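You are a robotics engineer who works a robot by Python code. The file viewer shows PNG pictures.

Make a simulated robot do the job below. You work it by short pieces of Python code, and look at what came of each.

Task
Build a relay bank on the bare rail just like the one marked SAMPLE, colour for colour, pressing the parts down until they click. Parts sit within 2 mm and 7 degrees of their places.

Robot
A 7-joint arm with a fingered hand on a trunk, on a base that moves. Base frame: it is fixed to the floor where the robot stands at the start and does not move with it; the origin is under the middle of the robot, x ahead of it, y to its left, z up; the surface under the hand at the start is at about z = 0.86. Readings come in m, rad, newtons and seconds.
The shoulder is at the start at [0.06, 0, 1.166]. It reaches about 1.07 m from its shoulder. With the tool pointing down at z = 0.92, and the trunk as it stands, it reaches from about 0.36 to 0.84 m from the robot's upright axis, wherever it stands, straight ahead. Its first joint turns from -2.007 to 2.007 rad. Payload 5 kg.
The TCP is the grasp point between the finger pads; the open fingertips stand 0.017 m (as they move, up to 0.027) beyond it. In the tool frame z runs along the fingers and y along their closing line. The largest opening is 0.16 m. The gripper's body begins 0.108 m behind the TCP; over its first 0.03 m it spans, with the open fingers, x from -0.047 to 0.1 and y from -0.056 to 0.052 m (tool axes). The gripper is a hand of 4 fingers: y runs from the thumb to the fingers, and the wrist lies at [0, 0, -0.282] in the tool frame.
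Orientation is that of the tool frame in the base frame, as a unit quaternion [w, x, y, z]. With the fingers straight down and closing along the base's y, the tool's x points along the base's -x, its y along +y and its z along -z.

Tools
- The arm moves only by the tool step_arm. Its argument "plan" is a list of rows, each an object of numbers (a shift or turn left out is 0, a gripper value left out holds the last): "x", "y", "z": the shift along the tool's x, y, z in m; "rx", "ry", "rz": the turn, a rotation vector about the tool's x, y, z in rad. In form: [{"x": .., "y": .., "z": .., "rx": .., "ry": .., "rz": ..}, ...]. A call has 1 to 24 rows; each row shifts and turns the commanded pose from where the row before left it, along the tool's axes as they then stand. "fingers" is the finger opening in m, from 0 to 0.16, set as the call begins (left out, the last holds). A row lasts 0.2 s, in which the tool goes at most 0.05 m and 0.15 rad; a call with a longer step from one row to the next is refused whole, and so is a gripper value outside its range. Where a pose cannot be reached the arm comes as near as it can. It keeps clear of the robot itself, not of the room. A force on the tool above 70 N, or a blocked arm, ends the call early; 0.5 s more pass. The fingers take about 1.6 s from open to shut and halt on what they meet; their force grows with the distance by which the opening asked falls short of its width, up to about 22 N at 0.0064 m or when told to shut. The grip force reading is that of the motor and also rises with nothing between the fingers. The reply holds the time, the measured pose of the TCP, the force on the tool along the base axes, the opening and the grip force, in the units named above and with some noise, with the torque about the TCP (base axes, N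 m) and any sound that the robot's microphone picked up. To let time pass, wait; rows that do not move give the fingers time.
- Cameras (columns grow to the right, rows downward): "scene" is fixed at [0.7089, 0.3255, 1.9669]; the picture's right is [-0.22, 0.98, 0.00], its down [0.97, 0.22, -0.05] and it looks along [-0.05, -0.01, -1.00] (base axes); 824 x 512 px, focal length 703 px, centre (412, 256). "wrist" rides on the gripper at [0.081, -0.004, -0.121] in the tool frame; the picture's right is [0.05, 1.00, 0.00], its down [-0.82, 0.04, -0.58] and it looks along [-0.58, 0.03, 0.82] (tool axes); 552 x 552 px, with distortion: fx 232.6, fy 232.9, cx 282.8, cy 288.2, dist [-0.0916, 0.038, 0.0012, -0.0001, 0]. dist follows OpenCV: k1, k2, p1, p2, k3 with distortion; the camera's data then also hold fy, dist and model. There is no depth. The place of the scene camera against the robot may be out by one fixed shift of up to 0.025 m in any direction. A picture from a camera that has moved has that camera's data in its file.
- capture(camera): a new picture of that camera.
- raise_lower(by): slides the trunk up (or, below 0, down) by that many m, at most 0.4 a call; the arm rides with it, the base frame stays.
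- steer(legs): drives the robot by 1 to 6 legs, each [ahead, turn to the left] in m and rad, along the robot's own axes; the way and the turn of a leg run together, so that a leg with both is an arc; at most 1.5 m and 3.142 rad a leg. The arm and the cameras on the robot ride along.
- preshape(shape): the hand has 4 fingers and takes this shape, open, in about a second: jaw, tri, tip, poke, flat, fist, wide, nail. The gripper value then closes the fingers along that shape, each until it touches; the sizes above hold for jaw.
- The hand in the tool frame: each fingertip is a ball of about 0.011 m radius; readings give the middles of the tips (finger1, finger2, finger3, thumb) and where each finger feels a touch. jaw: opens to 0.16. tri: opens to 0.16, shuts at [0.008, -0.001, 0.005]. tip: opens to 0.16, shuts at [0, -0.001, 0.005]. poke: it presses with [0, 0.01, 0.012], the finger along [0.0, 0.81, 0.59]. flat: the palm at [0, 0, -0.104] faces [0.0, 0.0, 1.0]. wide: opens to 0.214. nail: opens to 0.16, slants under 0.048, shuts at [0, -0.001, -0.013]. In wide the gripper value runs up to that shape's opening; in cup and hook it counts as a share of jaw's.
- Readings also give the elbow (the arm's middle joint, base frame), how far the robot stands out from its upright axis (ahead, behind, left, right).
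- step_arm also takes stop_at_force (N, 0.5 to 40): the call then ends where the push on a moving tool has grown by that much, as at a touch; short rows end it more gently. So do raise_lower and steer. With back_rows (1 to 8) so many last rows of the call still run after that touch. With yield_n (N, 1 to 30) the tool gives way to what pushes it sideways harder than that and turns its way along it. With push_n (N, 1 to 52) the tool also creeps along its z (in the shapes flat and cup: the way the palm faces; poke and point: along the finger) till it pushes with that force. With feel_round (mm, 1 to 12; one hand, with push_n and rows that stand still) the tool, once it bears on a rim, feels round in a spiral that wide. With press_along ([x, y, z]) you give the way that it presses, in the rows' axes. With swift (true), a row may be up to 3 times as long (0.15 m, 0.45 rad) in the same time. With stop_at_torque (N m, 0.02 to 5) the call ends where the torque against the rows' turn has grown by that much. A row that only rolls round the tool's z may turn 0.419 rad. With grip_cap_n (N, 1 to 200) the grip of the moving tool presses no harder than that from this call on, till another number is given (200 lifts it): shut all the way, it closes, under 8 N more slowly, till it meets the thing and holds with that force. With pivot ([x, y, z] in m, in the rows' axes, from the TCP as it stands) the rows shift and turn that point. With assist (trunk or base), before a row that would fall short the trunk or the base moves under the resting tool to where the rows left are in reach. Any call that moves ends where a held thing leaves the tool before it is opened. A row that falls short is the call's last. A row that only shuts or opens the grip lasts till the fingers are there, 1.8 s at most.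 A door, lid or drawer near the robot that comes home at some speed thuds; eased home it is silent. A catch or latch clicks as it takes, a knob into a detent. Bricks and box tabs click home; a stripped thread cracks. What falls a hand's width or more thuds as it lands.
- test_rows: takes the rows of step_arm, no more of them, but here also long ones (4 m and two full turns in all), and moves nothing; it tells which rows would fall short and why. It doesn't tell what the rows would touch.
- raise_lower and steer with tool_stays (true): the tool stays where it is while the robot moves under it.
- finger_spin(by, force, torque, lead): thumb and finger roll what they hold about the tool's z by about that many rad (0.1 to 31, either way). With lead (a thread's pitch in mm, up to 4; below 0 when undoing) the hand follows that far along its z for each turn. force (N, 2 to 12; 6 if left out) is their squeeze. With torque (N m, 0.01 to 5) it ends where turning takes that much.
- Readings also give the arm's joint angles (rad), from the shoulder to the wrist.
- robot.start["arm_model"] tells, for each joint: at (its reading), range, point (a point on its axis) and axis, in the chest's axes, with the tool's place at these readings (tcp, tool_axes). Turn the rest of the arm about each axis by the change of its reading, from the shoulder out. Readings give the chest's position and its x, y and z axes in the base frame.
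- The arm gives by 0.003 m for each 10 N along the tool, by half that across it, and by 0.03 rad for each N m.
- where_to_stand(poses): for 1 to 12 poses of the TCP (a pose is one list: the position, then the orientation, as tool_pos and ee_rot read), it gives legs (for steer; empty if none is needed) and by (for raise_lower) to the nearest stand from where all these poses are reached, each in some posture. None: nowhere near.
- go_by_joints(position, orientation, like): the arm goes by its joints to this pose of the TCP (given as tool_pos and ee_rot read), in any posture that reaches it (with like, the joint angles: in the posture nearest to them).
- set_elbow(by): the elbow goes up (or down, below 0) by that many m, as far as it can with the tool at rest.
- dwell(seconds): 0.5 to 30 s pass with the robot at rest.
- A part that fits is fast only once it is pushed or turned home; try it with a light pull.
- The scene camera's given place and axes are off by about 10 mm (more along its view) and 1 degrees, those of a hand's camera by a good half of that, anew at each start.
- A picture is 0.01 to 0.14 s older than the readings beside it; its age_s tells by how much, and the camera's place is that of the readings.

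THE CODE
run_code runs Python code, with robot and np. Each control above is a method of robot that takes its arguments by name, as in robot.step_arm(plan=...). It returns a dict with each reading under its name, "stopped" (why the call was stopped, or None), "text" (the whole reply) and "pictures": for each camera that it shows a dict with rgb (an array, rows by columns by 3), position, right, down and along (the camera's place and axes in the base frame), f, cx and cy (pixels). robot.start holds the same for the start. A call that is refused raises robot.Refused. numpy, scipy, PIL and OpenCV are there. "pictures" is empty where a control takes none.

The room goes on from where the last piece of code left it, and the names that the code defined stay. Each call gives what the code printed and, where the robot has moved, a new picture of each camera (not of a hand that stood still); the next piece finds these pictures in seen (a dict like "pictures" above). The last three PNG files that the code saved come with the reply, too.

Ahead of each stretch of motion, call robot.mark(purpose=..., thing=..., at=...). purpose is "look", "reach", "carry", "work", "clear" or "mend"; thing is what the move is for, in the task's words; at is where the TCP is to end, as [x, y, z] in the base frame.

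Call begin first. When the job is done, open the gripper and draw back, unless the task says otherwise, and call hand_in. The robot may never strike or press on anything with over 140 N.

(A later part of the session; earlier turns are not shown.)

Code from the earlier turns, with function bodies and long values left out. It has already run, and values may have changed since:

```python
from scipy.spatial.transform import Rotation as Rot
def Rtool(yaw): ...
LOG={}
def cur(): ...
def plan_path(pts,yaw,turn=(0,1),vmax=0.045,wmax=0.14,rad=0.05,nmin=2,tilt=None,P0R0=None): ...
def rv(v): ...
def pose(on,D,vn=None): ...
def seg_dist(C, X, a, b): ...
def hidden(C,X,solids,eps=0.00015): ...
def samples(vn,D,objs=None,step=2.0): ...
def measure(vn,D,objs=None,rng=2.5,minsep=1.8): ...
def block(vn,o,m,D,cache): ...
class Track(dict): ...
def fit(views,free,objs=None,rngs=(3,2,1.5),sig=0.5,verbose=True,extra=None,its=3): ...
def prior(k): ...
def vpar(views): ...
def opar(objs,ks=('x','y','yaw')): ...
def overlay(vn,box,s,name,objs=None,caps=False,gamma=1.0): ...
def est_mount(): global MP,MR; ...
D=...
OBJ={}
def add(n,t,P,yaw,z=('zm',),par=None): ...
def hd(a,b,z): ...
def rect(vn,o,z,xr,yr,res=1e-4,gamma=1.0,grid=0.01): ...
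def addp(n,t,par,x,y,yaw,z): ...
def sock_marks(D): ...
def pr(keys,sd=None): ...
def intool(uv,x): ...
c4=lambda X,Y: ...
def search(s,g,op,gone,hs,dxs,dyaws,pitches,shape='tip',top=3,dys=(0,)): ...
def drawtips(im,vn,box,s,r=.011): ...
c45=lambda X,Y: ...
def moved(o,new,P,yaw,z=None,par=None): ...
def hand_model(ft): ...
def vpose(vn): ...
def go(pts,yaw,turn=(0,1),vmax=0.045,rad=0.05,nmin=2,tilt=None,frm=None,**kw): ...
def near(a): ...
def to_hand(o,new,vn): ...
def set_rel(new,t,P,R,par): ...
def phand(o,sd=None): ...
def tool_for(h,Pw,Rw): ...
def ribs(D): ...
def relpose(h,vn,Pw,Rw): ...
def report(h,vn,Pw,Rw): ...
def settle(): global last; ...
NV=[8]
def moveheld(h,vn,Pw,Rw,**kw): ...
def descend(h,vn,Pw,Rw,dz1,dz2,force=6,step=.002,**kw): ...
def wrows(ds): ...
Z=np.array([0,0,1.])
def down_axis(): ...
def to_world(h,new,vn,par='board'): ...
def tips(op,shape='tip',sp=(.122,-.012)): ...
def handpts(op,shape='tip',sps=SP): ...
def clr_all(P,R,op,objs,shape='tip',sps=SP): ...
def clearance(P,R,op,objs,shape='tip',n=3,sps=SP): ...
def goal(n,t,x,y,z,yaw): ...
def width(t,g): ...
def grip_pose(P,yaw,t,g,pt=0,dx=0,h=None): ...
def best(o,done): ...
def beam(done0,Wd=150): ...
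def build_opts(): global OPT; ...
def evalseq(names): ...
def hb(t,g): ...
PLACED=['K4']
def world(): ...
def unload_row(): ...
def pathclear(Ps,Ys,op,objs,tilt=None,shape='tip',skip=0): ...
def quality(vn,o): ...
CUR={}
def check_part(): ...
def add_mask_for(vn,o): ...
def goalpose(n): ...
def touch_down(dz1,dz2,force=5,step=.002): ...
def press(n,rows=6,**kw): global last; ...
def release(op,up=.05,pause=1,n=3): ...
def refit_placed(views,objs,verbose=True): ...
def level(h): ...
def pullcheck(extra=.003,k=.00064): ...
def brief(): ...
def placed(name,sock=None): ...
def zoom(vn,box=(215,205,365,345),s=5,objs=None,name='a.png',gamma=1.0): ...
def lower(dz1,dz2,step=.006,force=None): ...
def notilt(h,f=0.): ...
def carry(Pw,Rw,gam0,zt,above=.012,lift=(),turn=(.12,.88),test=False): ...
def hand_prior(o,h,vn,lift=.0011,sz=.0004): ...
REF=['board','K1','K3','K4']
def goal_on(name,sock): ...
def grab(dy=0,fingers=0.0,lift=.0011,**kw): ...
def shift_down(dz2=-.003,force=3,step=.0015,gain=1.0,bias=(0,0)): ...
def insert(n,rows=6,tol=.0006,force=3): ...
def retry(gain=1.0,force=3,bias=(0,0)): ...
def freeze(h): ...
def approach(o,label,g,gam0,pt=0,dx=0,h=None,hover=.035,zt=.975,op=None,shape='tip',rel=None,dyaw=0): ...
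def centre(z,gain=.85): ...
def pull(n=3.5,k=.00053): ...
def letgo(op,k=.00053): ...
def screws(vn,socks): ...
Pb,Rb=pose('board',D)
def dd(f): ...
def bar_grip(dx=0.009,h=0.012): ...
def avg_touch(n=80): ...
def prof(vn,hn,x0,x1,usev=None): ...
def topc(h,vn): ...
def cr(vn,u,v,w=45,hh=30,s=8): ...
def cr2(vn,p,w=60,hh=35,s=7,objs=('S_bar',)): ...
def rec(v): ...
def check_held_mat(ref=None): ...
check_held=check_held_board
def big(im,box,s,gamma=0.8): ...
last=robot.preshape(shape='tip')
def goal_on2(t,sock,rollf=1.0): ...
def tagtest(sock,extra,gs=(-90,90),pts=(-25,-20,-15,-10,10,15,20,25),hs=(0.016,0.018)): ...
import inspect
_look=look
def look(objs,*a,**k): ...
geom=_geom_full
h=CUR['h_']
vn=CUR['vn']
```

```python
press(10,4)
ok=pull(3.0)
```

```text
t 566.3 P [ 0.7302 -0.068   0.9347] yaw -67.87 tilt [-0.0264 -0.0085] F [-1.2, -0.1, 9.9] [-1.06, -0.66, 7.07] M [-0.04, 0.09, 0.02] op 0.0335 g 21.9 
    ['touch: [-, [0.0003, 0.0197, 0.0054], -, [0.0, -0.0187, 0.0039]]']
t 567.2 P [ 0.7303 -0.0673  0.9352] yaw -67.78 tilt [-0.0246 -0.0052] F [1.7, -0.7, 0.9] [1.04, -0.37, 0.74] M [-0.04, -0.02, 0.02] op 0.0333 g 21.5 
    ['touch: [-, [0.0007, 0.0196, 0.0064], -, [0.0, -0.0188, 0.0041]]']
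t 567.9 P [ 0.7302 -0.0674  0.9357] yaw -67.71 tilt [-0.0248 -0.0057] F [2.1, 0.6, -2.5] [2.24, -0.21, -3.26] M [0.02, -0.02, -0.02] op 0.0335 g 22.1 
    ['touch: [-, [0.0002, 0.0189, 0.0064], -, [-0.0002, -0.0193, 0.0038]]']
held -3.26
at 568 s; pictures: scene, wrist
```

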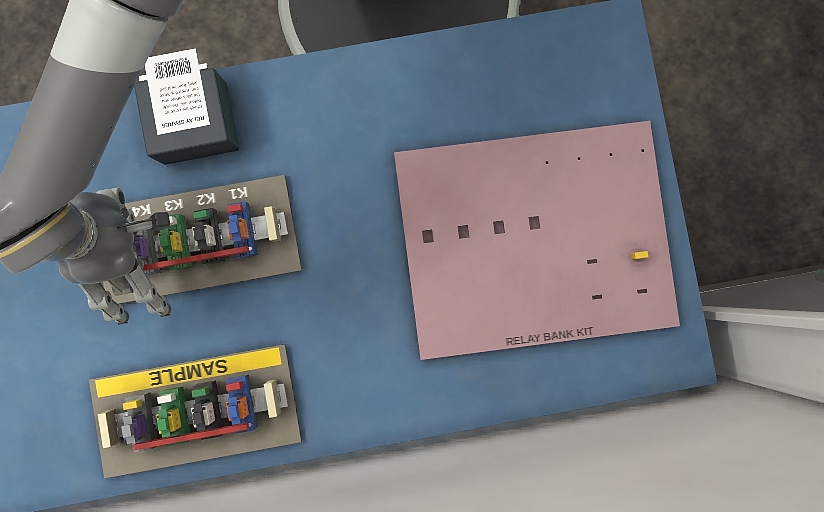

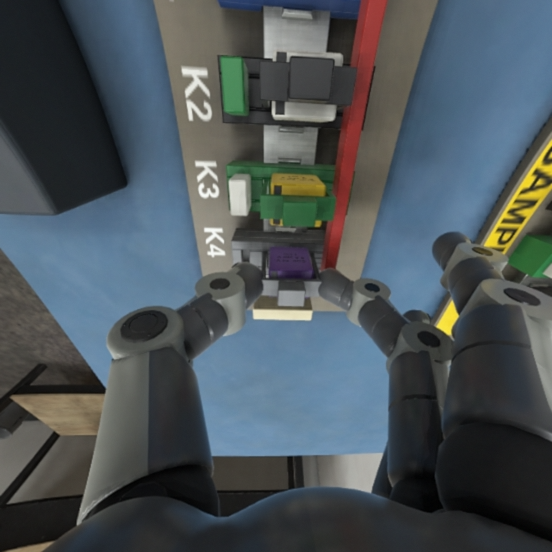

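```python
check_held()
vn=CUR['vn']
fit([vn],vpar([vn]),objs=['board','K4','K3','K2','E4','T3','T2','C3'],rngs=(6,4,3,2,1.5),verbose=True)
report(h,vn,CUR['Pw'],CUR['Rw'])
placed('C4')
print(letgo(.047))
```

```text
h22 {'x': 0.83, 'y': -0.4, 'z': -41.99, 'yaw': 90.36, 'rx': 0.35, 'ry': 1.14} [0.15, 0.1, 0.21, 0.25, 0.2, 0.16]
w184 view corr [-1.13 -0.28  0.02  0.2  -0.72 -0.6 ]
quality (292, 0.71, 0.34)
offset mm [ 0.38  2.31 -0.11] deg [ 0.01 -0.15 -0.05]
w184 826 med 0.27; 
offset mm [ 0.25 -0.13 -0.23] deg [-0.05 -0.24 -0.07]
C4 {'x': 2.27, 'y': -75.45, 'z': 21.87, 'yaw': -0.07, 'rx': 0.0, 'ry': 0.0} 
t 569.4 P [ 0.7293 -0.0673  0.9718] yaw -67.80 tilt [-0.0255 -0.0062] F [-0.6, 0.6, -0.3]  M [0.0, 0.0, 0.01] op 0.0464 g 0.0 
None
at 569 s; pictures: scene, wrist
```

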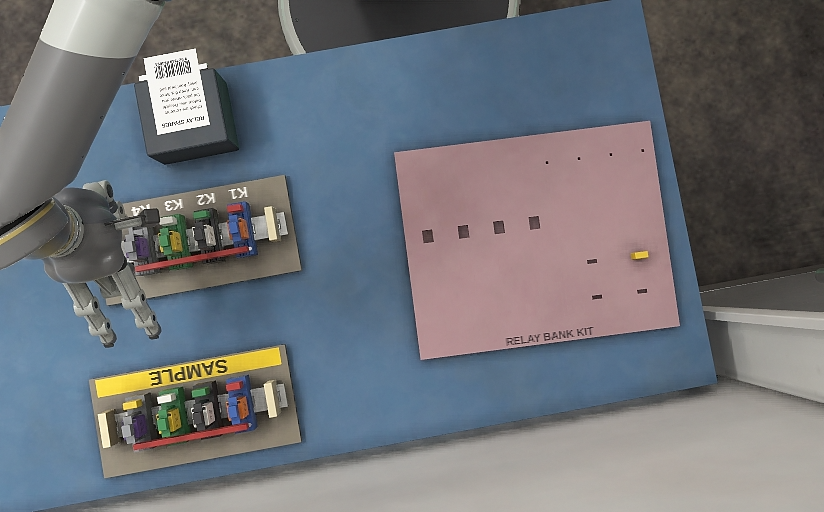

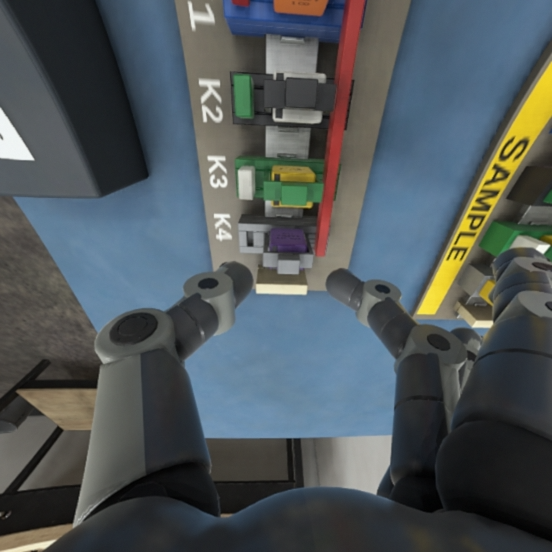

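```python
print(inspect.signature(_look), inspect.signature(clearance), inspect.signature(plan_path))
o='tag_yellow'
P,_=pose(o,D); print(P, np.degrees(D[o+'.yaw']))
for pt in (12,15):
    Pg,Rg=grip_pose(P,D[o+'.yaw'],'tag',90,pt,0,.018)
    q=Rot.from_matrix(Rg).as_quat(); q=[q[3],q[0],q[1],q[2]]
    print(pt,Pg,np.hypot(*Pg[:2]),Rg[:,2])
    for dz in (0,.03,.11):
        print('  ',dz,robot.where_to_stand(poses=[[float(x) for x in list(Pg+Z*dz)+q]])['text'][:200])
    print('  f1,f3 z', (Pg+Rg@np.array([.03,.125,-.015]))[2], (Pg+Rg@np.array([-.03,.125,-.015]))[2], 'mat z', pose('mat',D)[0][2])
print(last.get('joint_angles',None), [k for k in last])
```

```text
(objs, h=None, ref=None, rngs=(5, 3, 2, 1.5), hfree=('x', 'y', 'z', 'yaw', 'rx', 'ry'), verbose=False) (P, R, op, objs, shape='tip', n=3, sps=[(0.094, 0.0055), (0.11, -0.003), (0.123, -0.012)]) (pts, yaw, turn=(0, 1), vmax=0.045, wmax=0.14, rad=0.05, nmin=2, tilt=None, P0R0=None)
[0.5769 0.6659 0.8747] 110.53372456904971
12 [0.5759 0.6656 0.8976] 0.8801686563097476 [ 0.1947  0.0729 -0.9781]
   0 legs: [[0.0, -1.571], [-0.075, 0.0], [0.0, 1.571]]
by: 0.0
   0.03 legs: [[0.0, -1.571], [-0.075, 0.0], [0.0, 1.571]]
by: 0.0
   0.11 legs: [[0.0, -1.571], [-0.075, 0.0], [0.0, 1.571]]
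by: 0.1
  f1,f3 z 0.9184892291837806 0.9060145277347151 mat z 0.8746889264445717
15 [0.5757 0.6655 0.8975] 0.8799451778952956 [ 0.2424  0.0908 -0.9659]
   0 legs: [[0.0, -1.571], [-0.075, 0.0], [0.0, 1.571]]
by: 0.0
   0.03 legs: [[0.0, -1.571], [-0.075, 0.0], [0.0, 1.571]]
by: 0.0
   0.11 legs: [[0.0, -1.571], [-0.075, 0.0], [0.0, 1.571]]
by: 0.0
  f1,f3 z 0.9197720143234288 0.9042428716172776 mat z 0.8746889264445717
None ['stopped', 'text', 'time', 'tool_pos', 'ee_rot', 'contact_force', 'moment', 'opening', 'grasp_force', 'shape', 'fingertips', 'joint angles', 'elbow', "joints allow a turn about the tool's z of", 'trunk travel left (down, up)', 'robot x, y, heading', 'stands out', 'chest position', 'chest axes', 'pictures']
at 569 s; pictures: scene, wrist
```

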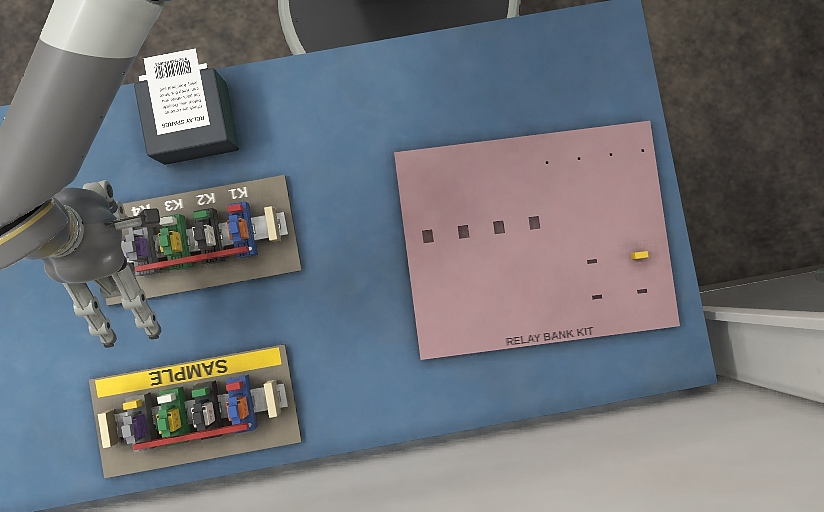

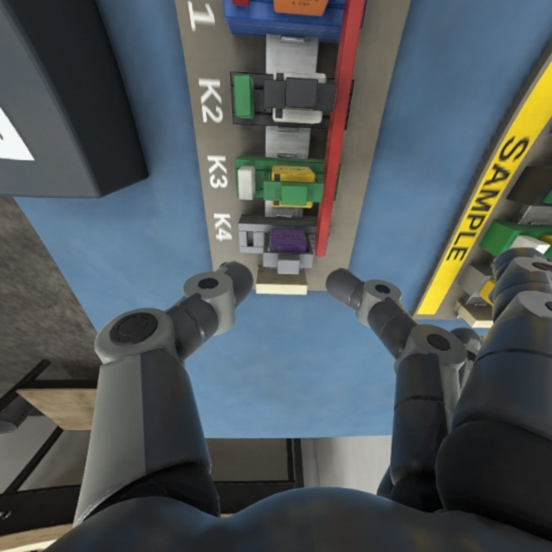

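```python
pt=15
Pg,Rg=grip_pose(P,D[o+'.yaw'],'tag',90,pt,0,.018)
gam=D[o+'.yaw']+np.pi/2-2*np.pi
P0,R0,y0=cur()
zt=.998
pts=[np.r_[P0[:2],zt],np.r_[Pg[:2],zt],Pg+Z*.03]
rows,Ps,Ys=plan_path(pts,gam,turn=(.08,.92),tilt=(0,np.radians(pt),0))
print(len(rows),np.degrees(gam))
down=Rg.T@(-Z*.03)
t=robot.test_rows(plan=(rows+[dict(x=float(down[0]),y=float(down[1]),z=float(down[2]))])[:24])['text']; print(t)
print(last['joint angles'], last["joints allow a turn about the tool's z of"])
```

```text
20 -159.46627543095028
every row is in reach
fingertips at the last pose, as now bent (base frame): [[0.643, 0.559, 0.916], [0.59, 0.634, 0.888], [0.589, 0.538, 0.901], [0.565, 0.699, 0.891]]
[0.801, 0.939, -0.098, 1.014, -0.293, 1.384, -1.197] [5.236, -2.094]
at 569 s; pictures: scene, wrist
```

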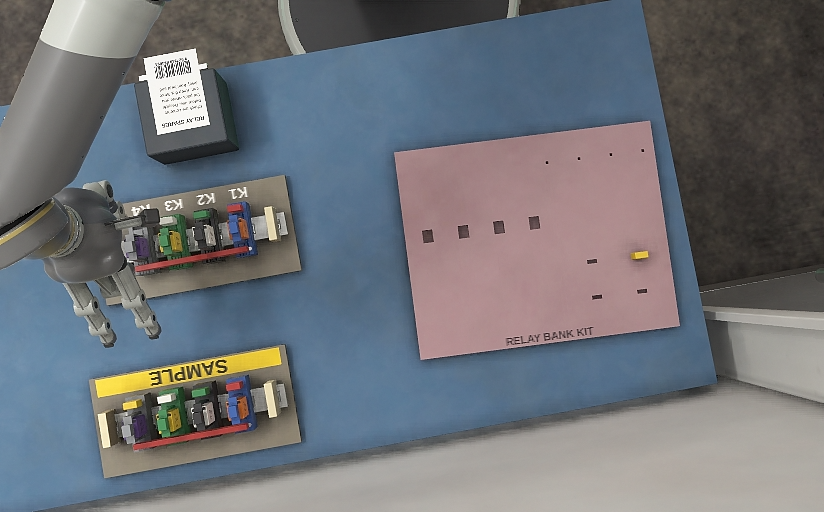

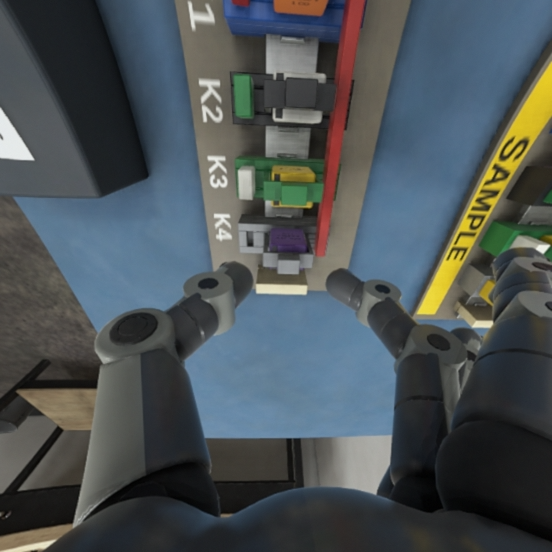

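```python
r=approach('tag_yellow','yellow tag',90,-160,pt=+15,h=.018,zt=0.998,op=.027,hover=.03)
print(r)
```

```text
rows 20 path clearance ((18.1, 'tag_yellow', 'f2'), 19) grip clearance []
t 573.9 P [0.5764 0.666  0.9248] yaw -159.56 tilt [-0.0028  0.2527] F [0.2, 0.2, 0.3]  M [-0.02, 0.03, 0.02] op 0.0259 g 0.1 
w185 view corr [-1.23 -0.15  0.32  0.17 -0.08 -1.11]
tag_yellow moved [ 0.06 -0.17  0.  ] -1.07 quality (50, 0.92, 0.08) tips [[0.0295, 0.1225, -0.0133], [0.0002, 0.0242, 0.006], [-0.031, 0.1233, -0.013], [-0.0003, -0.0264, 0.0057]]
True
at 574 s; pictures: scene, wrist
```

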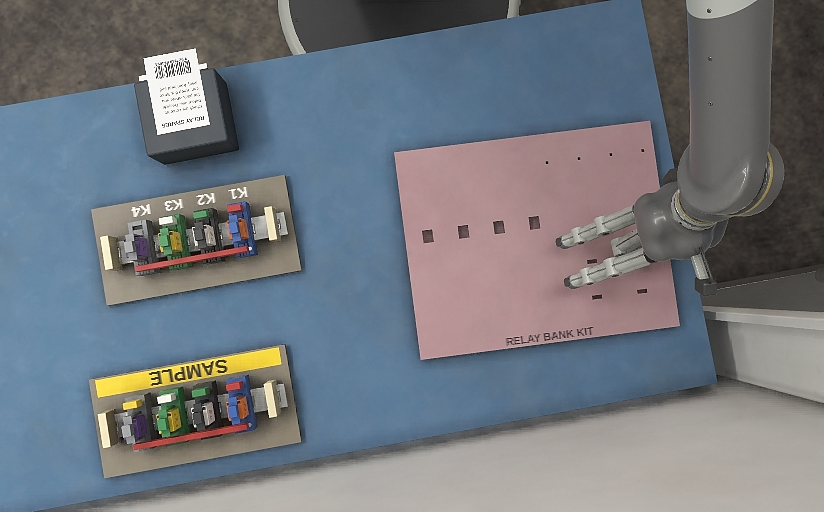

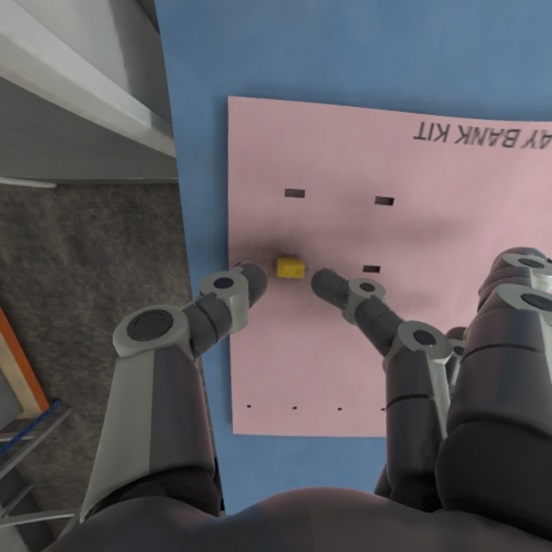

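```python
print(grab(fingers=.004))
```

```text
t 576.1 P [0.5776 0.6638 0.8986] yaw -160.38 tilt [0.0021 0.2657] F [0.3, -0.2, -0.1]  M [0.02, 0.02, 0.02] op 0.0259 g 0.0 
t 577.4 P [0.5773 0.664  0.8987] yaw -160.39 tilt [0.0009 0.2655] F [-0.2, 0.0, 0.5] [0.05, 0.03, 0.06] M [0.02, -0.02, -0.02] op 0.0157 g 22.0 
    ['touch: [-, [-0.0006, 0.0104, 0.0058], -, [-0.0001, -0.009, 0.0035]]']
w186 view corr [-0.92  0.13 -1.09 -0.12 -0.21 -0.97]
h23 {'x': 5.29, 'y': 0.27, 'z': -21.7, 'yaw': -90.17, 'rx': 15.22, 'ry': 0.15} 
h23 {'x': 5.17, 'y': 0.57, 'z': -21.7, 'yaw': -89.65, 'rx': 14.19, 'ry': -0.27} [0.24, 0.19, 0.38, 0.78, 0.45, 1.06]
quality (49, 0.92, 0.1)
True
at 577 s; pictures: scene, wrist
```

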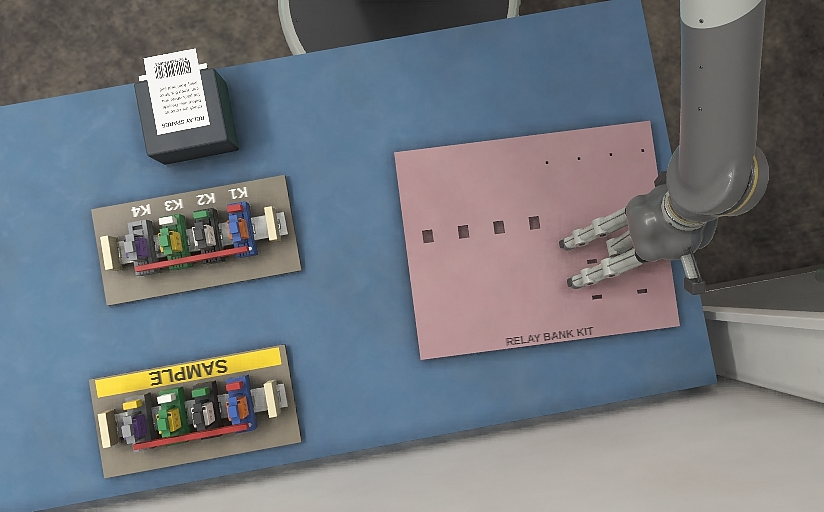

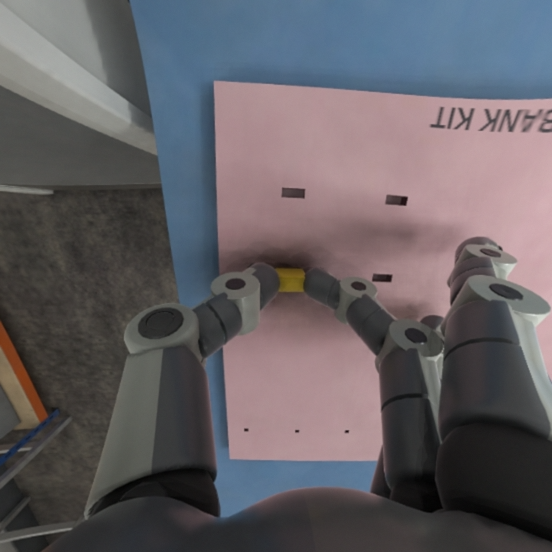

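```python
h=CUR['h_']
Pw,Rw=goal_on2('tag','K4',0)
Pt,y,tl=tool_for(h,Pw,Rw)
if abs((np.degrees(y)+157+180)%360-180)>30:
    Rw=Rw@Rot.from_rotvec([0,0,np.pi]).as_matrix(); Pt,y,tl=tool_for(h,Pw,Rw)
print(Pw,Pt,np.degrees(y),np.degrees(tl))
Rt=Rtool(y)@rv(tl)
for op in (.016,.0235):
    print(op,clearance(Pt,Rt,op,PLACED+['box'],n=5))
print(Rb.T@(Pw-Pb), [ (t,np.round([D[t+'.x']*1e3,D[t+'.y']*1e3,D[t+'.z']*1e3],2)) for t in('T1','T2','T3')])
```

```text
[ 0.6999 -0.0813  0.899 ] [ 0.6993 -0.0808  0.9213] -157.65819670939632 [-0.1846 14.1867 -0.023 ]
0.016 [(4.7, 'T3', 'th'), (6.4, 'K4', 'f2'), (6.5, 'C3', 'th'), (6.5, 'C4', 'f2'), (8.0, 'R4', 'th')]
0.0235 [(1.3, 'T3', 'th'), (4.6, 'C3', 'th'), (7.7, 'K4', 'f2'), (8.1, 'R3', 'th'), (8.4, 'E4', 'f2')]
[-0.0301 -0.0753  0.0278] [('T1', array([-29.81,  74.86,  28.1 ])), ('T2', array([-29.66,  24.42,  28.51])), ('T3', array([-29.39, -25.46,  28.43]))]
at 577 s; pictures: none, as the robot has not moved
```

```python
def look(objs,h=None,ref=None,**k):
    if ref is not None and 'board' in ref:
        ref=list(ref)+['E4','T3','T2','C3','C4']; k.setdefault('rngs',(6,4,3,2,1.5))
    vn='w%d'%NV[0]
    if h is None or ref is None: return _look(objs,h,ref,**k)
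    rng=k.pop('rngs')
    vn=_look(objs,None,ref,rngs=rng)
    LOG[vn]['objs'].append(h)
    sd=fit([vn],opar([h],('x','y','z','yaw','rx','ry')),objs=[h],rngs=(3,2,1.5),verbose=False); phand(h,sd)
    return vn
freeze(h)
carry(Pw,Rw,-157,1.005,above=.02,lift=(.004,.008))
```

```text
rows 22 path clearance ((7.6, 'C4', 'f2'), 21)
t 582.7 P [ 0.6987 -0.0805  0.9426] yaw -157.76 tilt [-0.0073  0.2538] F [0.1, -0.4, -0.4]  M [-0.02, 0.03, -0.01] op 0.0157 g 22.1 
    ['touch: [-, [-0.0003, 0.0105, 0.0052], -, [-0.0002, -0.009, 0.0042]]']
w187 view corr [-0.35  1.4   0.54 -1.43 -0.13  0.44]
h23 {'x': 4.91, 'y': -0.49, 'z': -22.11, 'yaw': -89.47, 'rx': 14.33, 'ry': -0.34} [0.14, 0.2, 0.23, 0.33, 0.25, 0.28]
quality (47, 0.85, 0.28)
offset mm [ 1.5  0.6 20.1] deg [-0.07  0.2   0.11]
at 583 s; pictures: scene, wrist
```

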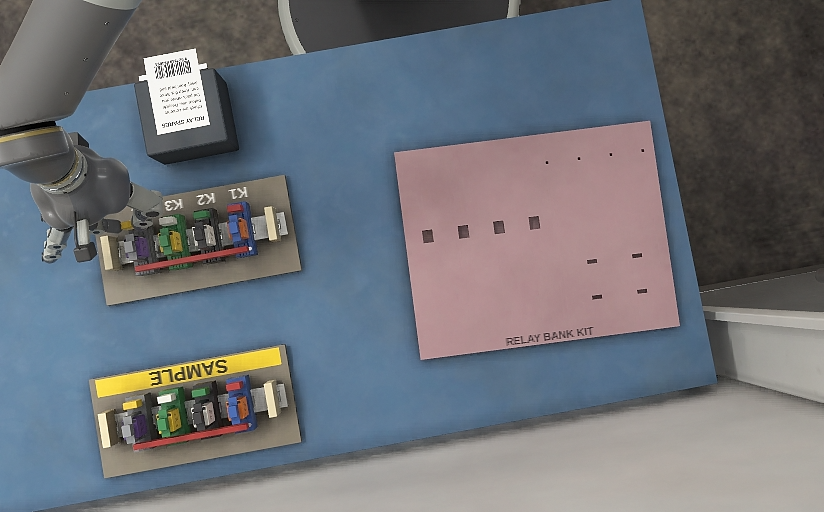

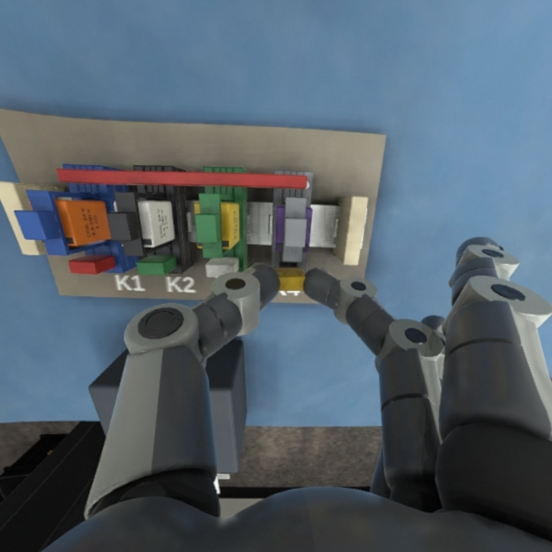

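```python
centre(.0105)
zoom(CUR['vn'],box=(215,160,375,320),s=5,objs=['K4','K3','E4','C4','R4',h],name='a.png')
```

```text
t 584.2 P [ 0.7001 -0.0828  0.9338] yaw -157.74 tilt [-0.0078  0.2539] F [0.0, -0.3, 0.2] [0.22, -0.34, -0.11] M [0.01, -0.02, -0.01] op 0.0157 g 21.9 
    ['touch: [-, [0.0003, 0.0109, 0.0052], -, [0.0003, -0.0095, 0.0038]]']
w188 view corr [ 0.01 -0.27  0.66 -0.91  0.53  0.12]
h23 {'x': 4.9, 'y': 0.25, 'z': -22.07, 'yaw': -89.48, 'rx': 14.32, 'ry': -0.35} [0.14, 0.12, 0.23, 0.33, 0.25, 0.28]
quality (51, 0.94, 0.17)
offset mm [-1.13  0.59 10.81] deg [-0.13  0.18  0.08]
at 584 s; pictures: scene, wrist, a.png
```

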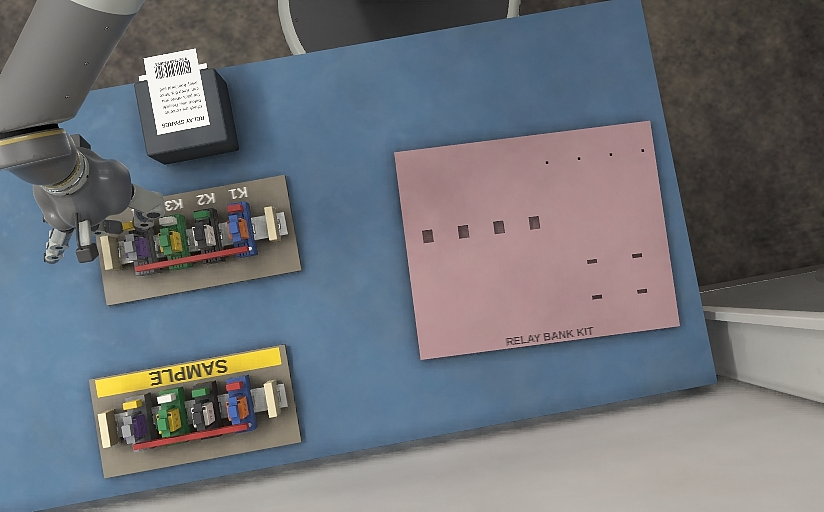

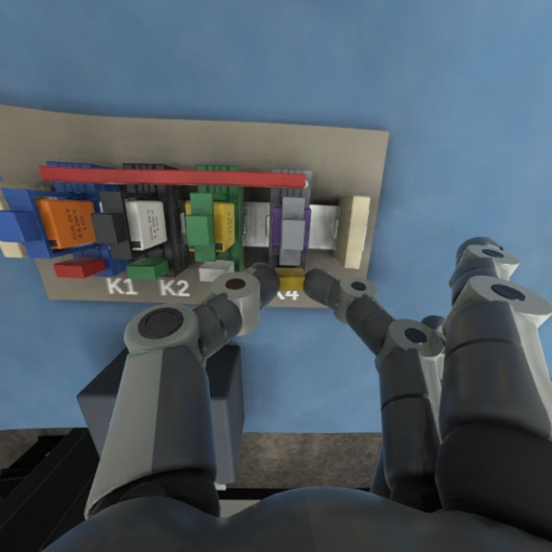

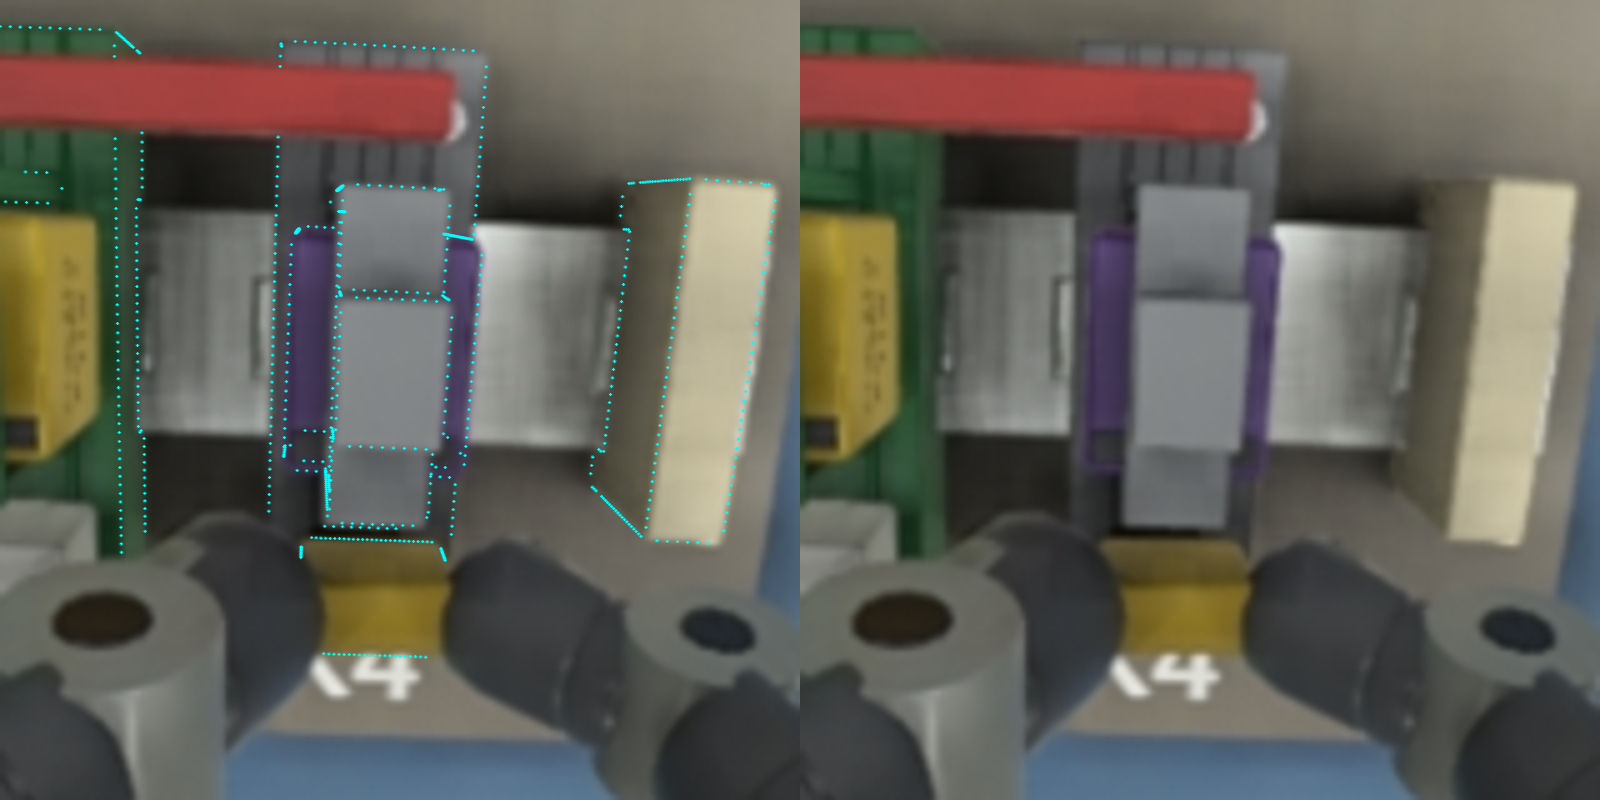

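```python
shift_down(gain=.75)
```

```text
t 586.3 P [ 0.699  -0.0818  0.9261] yaw -157.74 tilt [-0.007   0.2532] F [0.9, 0.7, 0.6]  M [-0.03, 0.0, 0.01] op 0.0157 g 22.0 STOP stopped in row 8: the force on the tool changed by as much as was aske
    ['touch: [-, [0.0004, 0.011, 0.0061], -, [-0.0003, -0.0089, 0.0043]]']
w189 view corr [ 0.32  0.64  0.69 -0.91  0.07  1.03]
h23 {'x': 4.88, 'y': 0.36, 'z': -22.09, 'yaw': -89.55, 'rx': 14.4, 'ry': -0.32} [0.15, 0.13, 0.23, 0.33, 0.26, 0.28]
quality (35, 0.97, 0.25)
offset mm [-0.25 -0.03  4.42] deg [-0.02  0.18  0.01]
at 586 s; pictures: scene, wrist
```

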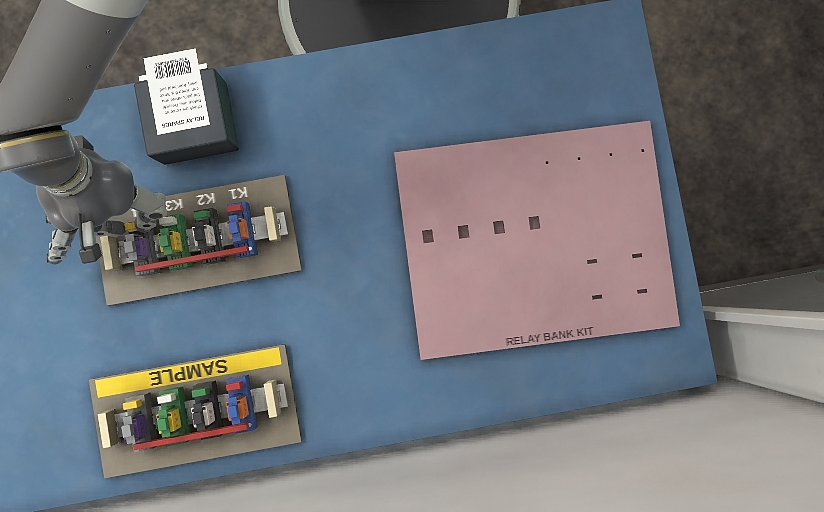

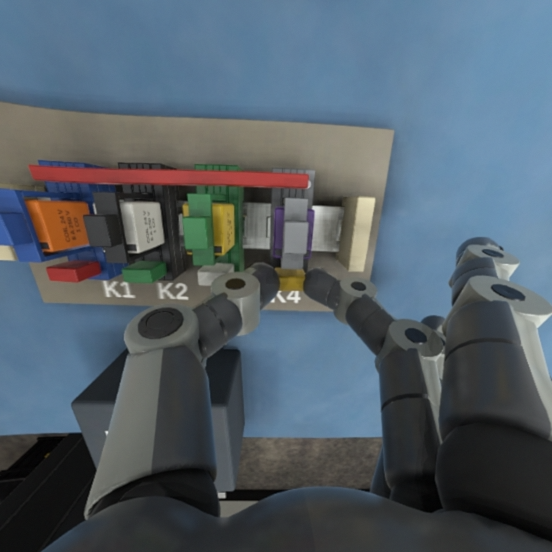

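```python
s=press(15,6)
print(s)
check_held()
```

```text
t 587.7 P [ 0.7    -0.0814  0.9209] yaw -157.76 tilt [-0.0096  0.2515] F [-1.3, 0.9, 13.4] [-0.42, 1.27, 8.7] M [0.01, -0.06, -0.01] op 0.0165 g 22.3 
    ['touch: [-, [0.0004, 0.0104, 0.0045], -, [0.0, -0.0098, 0.004]]', 'heard: snap']
True
w190 view corr [ 0.92 -1.55  0.98 -1.33  1.15 -0.69]
h23 {'x': 5.17, 'y': 0.66, 'z': -21.69, 'yaw': -89.59, 'rx': 14.18, 'ry': -0.31} [0.16, 0.15, 0.23, 0.34, 0.27, 0.28]
quality (23, 0.91, 0.18)
offset mm [-0.61  0.14 -1.34] deg [-0.21  0.45  0.01]
at 588 s; pictures: scene, wrist
```

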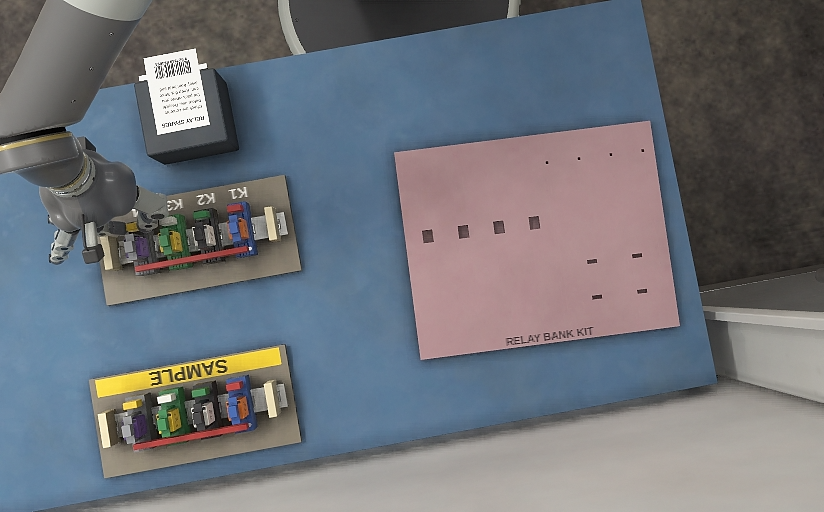

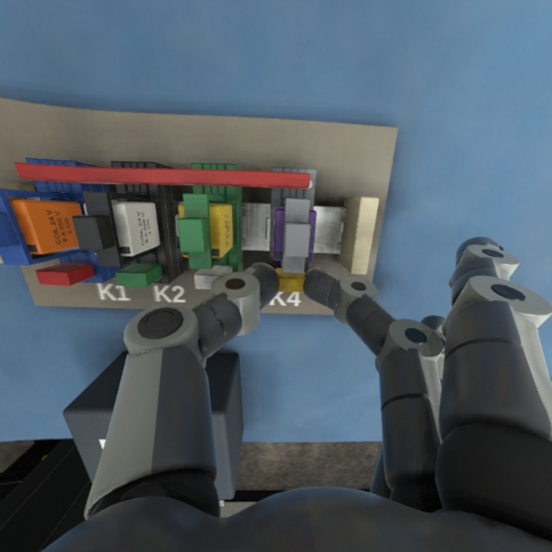

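```python
ok=pull(2.8)
check_held()
```

```text
t 588.5 P [ 0.6997 -0.081   0.9214] yaw -157.68 tilt [-0.0063  0.2484] F [1.5, 0.5, 0.9] [0.8, 0.19, 1.75] M [-0.01, -0.03, 0.0] op 0.0162 g 22.1 
    ['touch: [-, [0.0001, 0.0102, 0.0053], -, [0.0002, -0.0099, 0.0038]]']
t 589.2 P [ 0.7001 -0.0814  0.9222] yaw -157.80 tilt [-0.0064  0.2473] F [1.2, -0.1, -2.8] [0.39, -0.07, -3.0] M [-0.09, -0.02, 0.02] op 0.0158 g 22.1 
    ['touch: [-, [0.0009, 0.0102, 0.0045], -, [-0.0007, -0.0099, 0.004]]']
held -3.0
w191 view corr [ 0.01 -0.49  0.17 -0.77 -1.09 -0.04]
h23 {'x': 4.89, 'y': 0.57, 'z': -22.14, 'yaw': -89.62, 'rx': 14.4, 'ry': -0.29} [0.16, 0.7, 0.23, 0.34, 0.27, 0.29]
quality (22, 0.91, 0.17)
offset mm [-0.6   0.35 -0.29] deg [ 0.42  0.24 -0.04]
at 589 s; pictures: scene, wrist
```

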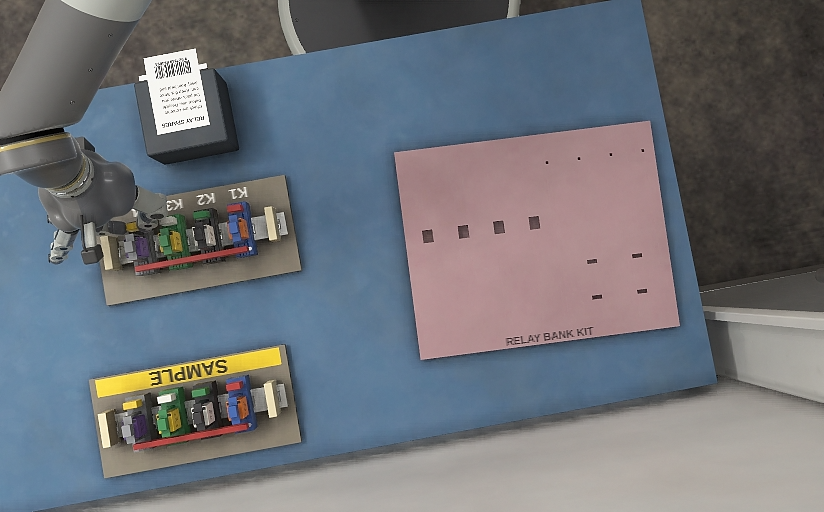

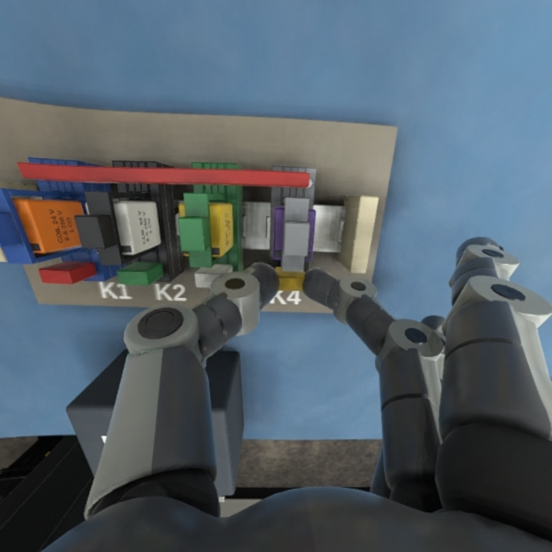

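```python
placed('T4')
print(letgo(.0225))
```

```text
T4 {'x': -30.42, 'y': -75.62, 'z': 27.79, 'yaw': 89.96, 'rx': 0.0, 'ry': 0.0} 
t 590.7 P [ 0.6999 -0.0821  0.9577] yaw -157.76 tilt [-0.0065  0.247 ] F [0.5, 0.1, 0.4]  M [-0.01, 0.0, 0.0] op 0.022 g 0.0 
None
at 591 s; pictures: scene, wrist
```

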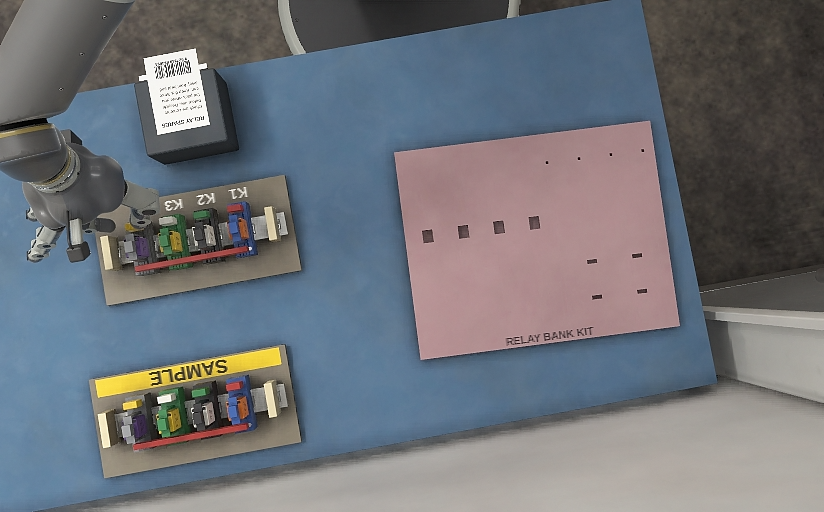

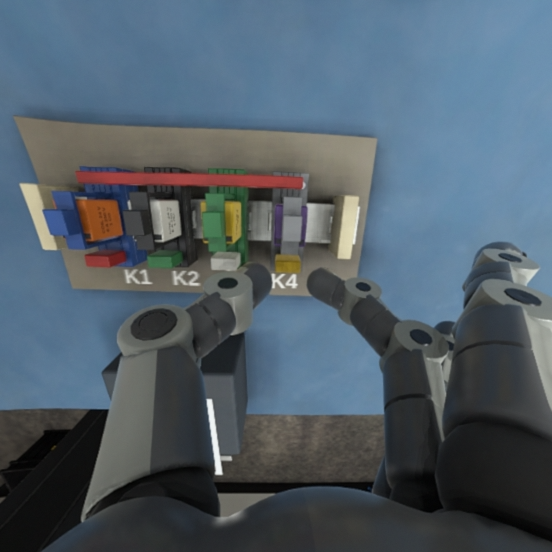

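```python
import time
vn=look(PLACED+['board'],ref=REF)
print({o:(OBJ[o]['t'],OBJ[o]['par']) for o in OBJ if not o.startswith('h')})
for o in PLACED: phand(o)
g=geom('bar',D) if 'bar' in [OBJ[o]['t'] for o in OBJ] else None
print(OBJ['B0'])
g=geom(OBJ['B0']['t'],D); print(g)
```

```text
w192 view corr [ 0.25 -0.35  0.39 -0.17  0.07  0.04]
{'sock_grey': ('sock', None), 'sock_blue': ('sock', None), 'sock_green': ('sock', None), 'sock_black': ('sock', None), 'rel_yellow': ('rel', None), 'rel_orange': ('rel', None), 'rel_purple': ('rel', None), 'rel_white': ('rel', None), 'clip_black': ('clip', None), 'clip_green': ('clip', None), 'clip_blue': ('clip', None), 'clip_grey': ('clip', None), 'stopA': ('stop', None), 'stopB': ('stop', None), 'tag_white': ('tag', None), 'tag_yellow': ('tag', None), 'tag_red': ('tag', None), 'tag_green': ('tag', None), 'bar': ('bar', None), 'mat': ('mat', None), 'board': ('board', None), 'sboard': ('sboard', None), 'S_sock0': ('sock', 'sboard'), 'S_rel0': ('rel', 'S_sock0'), 'S_clip0': ('clip', 'S_sock0'), 'S_tag0': ('tag', 'S_sock0'), 'S_sock1': ('sock', 'sboard'), 'S_rel1': ('rel', 'S_sock1'), 'S_clip1': ('clip', 'S_sock1'), 'S_tag1': ('tag', 'S_sock1'), 'S_sock2': ('sock', 'sboard'), 'S_rel2': ('rel', 'S_sock2'), 'S_clip2': ('clip', 'S_sock2'), 'S_tag2': ('tag', 'S_sock2'), 'S_sock3': ('sock', 'sboard'), 'S_rel3': ('rel', 'S_sock3'), 'S_clip3': ('clip', 'S_sock3'), 'S_tag3': ('tag', 'S_sock3'), 'S_stop0': ('stop', 'sboard'), 'S_stop1': ('stop', 'sboard'), 'S_bar': ('bar', 'sboard'), 'box': ('box', None), 'sock_grey2': ('sock', None), 'K4': ('sock', 'board'), 'G_sock_blue': ('sock', 'board'), 'G_rel_orange': ('rel', 'board'), 'G_clip_blue': ('clip', 'board'), 'G_tag_red': ('tag', 'board'), 'G_sock_black': ('sock', 'board'), 'G_rel_white': ('rel',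 'board'), 'G_clip_black': ('clip', 'board'), 'G_tag_green': ('tag', 'board'), 'G_sock_green': ('sock', 'board'), 'G_rel_yellow': ('rel', 'board'), 'G_clip_green': ('clip', 'board'), 'G_tag_white': ('tag', 'board'), 'G_sock_grey': ('sock', 'board'), 'G_rel_purple': ('rel', 'board'), 'G_clip_grey': ('clip', 'board'), 'G_tag_yellow': ('tag', 'board'), 'G_bar': ('bar', 'board'), 'G_stopA': ('stop', 'board'), 'G_stopB': ('stop', 'board'), 'K3': ('sock', 'board'), 'K1': ('sock', 'board'), 'tmp': ('rel', 'tool'), 'R3': ('rel', 'board'), 'C3': ('clip', 'board'), 'T3': ('tag', 'board'), 'E4': ('stop', 'board'), 'R1': ('rel', 'board'), 'C1': ('clip', 'board'), 'R4': ('rel', 'board'), 'K2': ('sock', 'board'), 'B0': ('bar', 'board'), 'E1': ('stop', 'board'), 'R2': ('rel', 'board'), 'C2': ('clip', 'board'), 'T2': ('tag', 'board'), 'T1': ('tag', 'board'), 'C4': ('clip', 'board'), 'T4': ('tag', 'board')}
K4 {'x': 0.1, 'y': -75.3, 'z': 1.41, 'yaw': 0.0, 'rx': 0.05, 'ry': -0.13} 
K3 {'x': 0.55, 'y': -25.07, 'z': 1.58, 'yaw': -0.03, 'rx': 0.07, 'ry': -0.09} 
K1 {'x': -0.33, 'y': 74.94, 'z': 1.54, 'yaw': -0.02, 'rx': -0.11, 'ry': -0.05} 
R3 {'x': 2.39, 'y': -25.56, 'z': 28.35, 'yaw': 180.16, 'rx': 0.54, 'ry': -0.34} 
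C3 {'x': 2.93, 'y': -25.4, 'z': 22.01, 'yaw': 0.32, 'rx': -0.58, 'ry': -0.35} 
T3 {'x': -29.39, 'y': -25.46, 'z': 28.43, 'yaw': 89.16, 'rx': -0.84, 'ry': 1.48} 
E4 {'x': 0.05, 'y': -122.2, 'z': 1.5, 'yaw': -0.26, 'rx': 0.0, 'ry': 0.0} 
R1 {'x': 1.96, 'y': 74.64, 'z': 27.96, 'yaw': -179.52, 'rx': 0.0, 'ry': 0.0} 
C1 {'x': 1.88, 'y': 74.8, 'z': 21.96, 'yaw': 0.22, 'rx': 0.0, 'ry': 0.0} 
K2 {'x': 0.63, 'y': 25.6, 'z': 1.9, 'yaw': 0.17, 'rx': 1.85, 'ry': 0.0} 
B0 {'x': 31.32, 'y': -0.18, 'z': 28.31, 'yaw': 90.18, 'rx': 0.0, 'ry': -0.18} 
E1 {'x': 0.4, 'y': 122.3, 'z': 1.5, 'yaw': 0.2, 'rx': 0.0, 'ry': 0.0} 
R2 {'x': 2.46, 'y': 25.03, 'z': 28.47, 'yaw': -180.47, 'rx': -2.03, 'ry': -1.41} 
C2 {'x': 2.78, 'y': 25.14, 'z': 22.35, 'yaw': -0.02, 'rx': 0.0, 'ry': 0.0} 
T2 {'x': -29.66, 'y': 24.42, 'z': 28.51, 'yaw': 89.5, 'rx': 0.64, 'ry': 2.0} 
T1 {'x': -29.81, 'y': 74.86, 'z': 28.1, 'yaw': 89.92, 'rx': 0.92, 'ry': 0.17} 
R4 {'x': 2.22, 'y': -75.02, 'z': 27.87, 'yaw': 179.56, 'rx': 0.0, 'ry': 0.0} 
C4 {'x': 2.27, 'y': -75.45, 'z': 21.87, 'yaw': -0.07, 'rx': 0.0, 'ry': 0.0} 
T4 {'x': -30.42, 'y': -75.62, 'z': 27.79, 'yaw': 89.96, 'rx': 0.0, 'ry': 0.0} 
{'t': 'bar', 'z': None, 'par': 'board'}
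([[[np.float64(-0.08300949882807011), np.float64(-0.0038441538455989445), 0], [np.float64(0.08300949882807011), np.float64(0.0038441538455989445), np.float64(0.013638132676422337)]]], [])
at 591 s; pictures: none, as the robot has not moved
```

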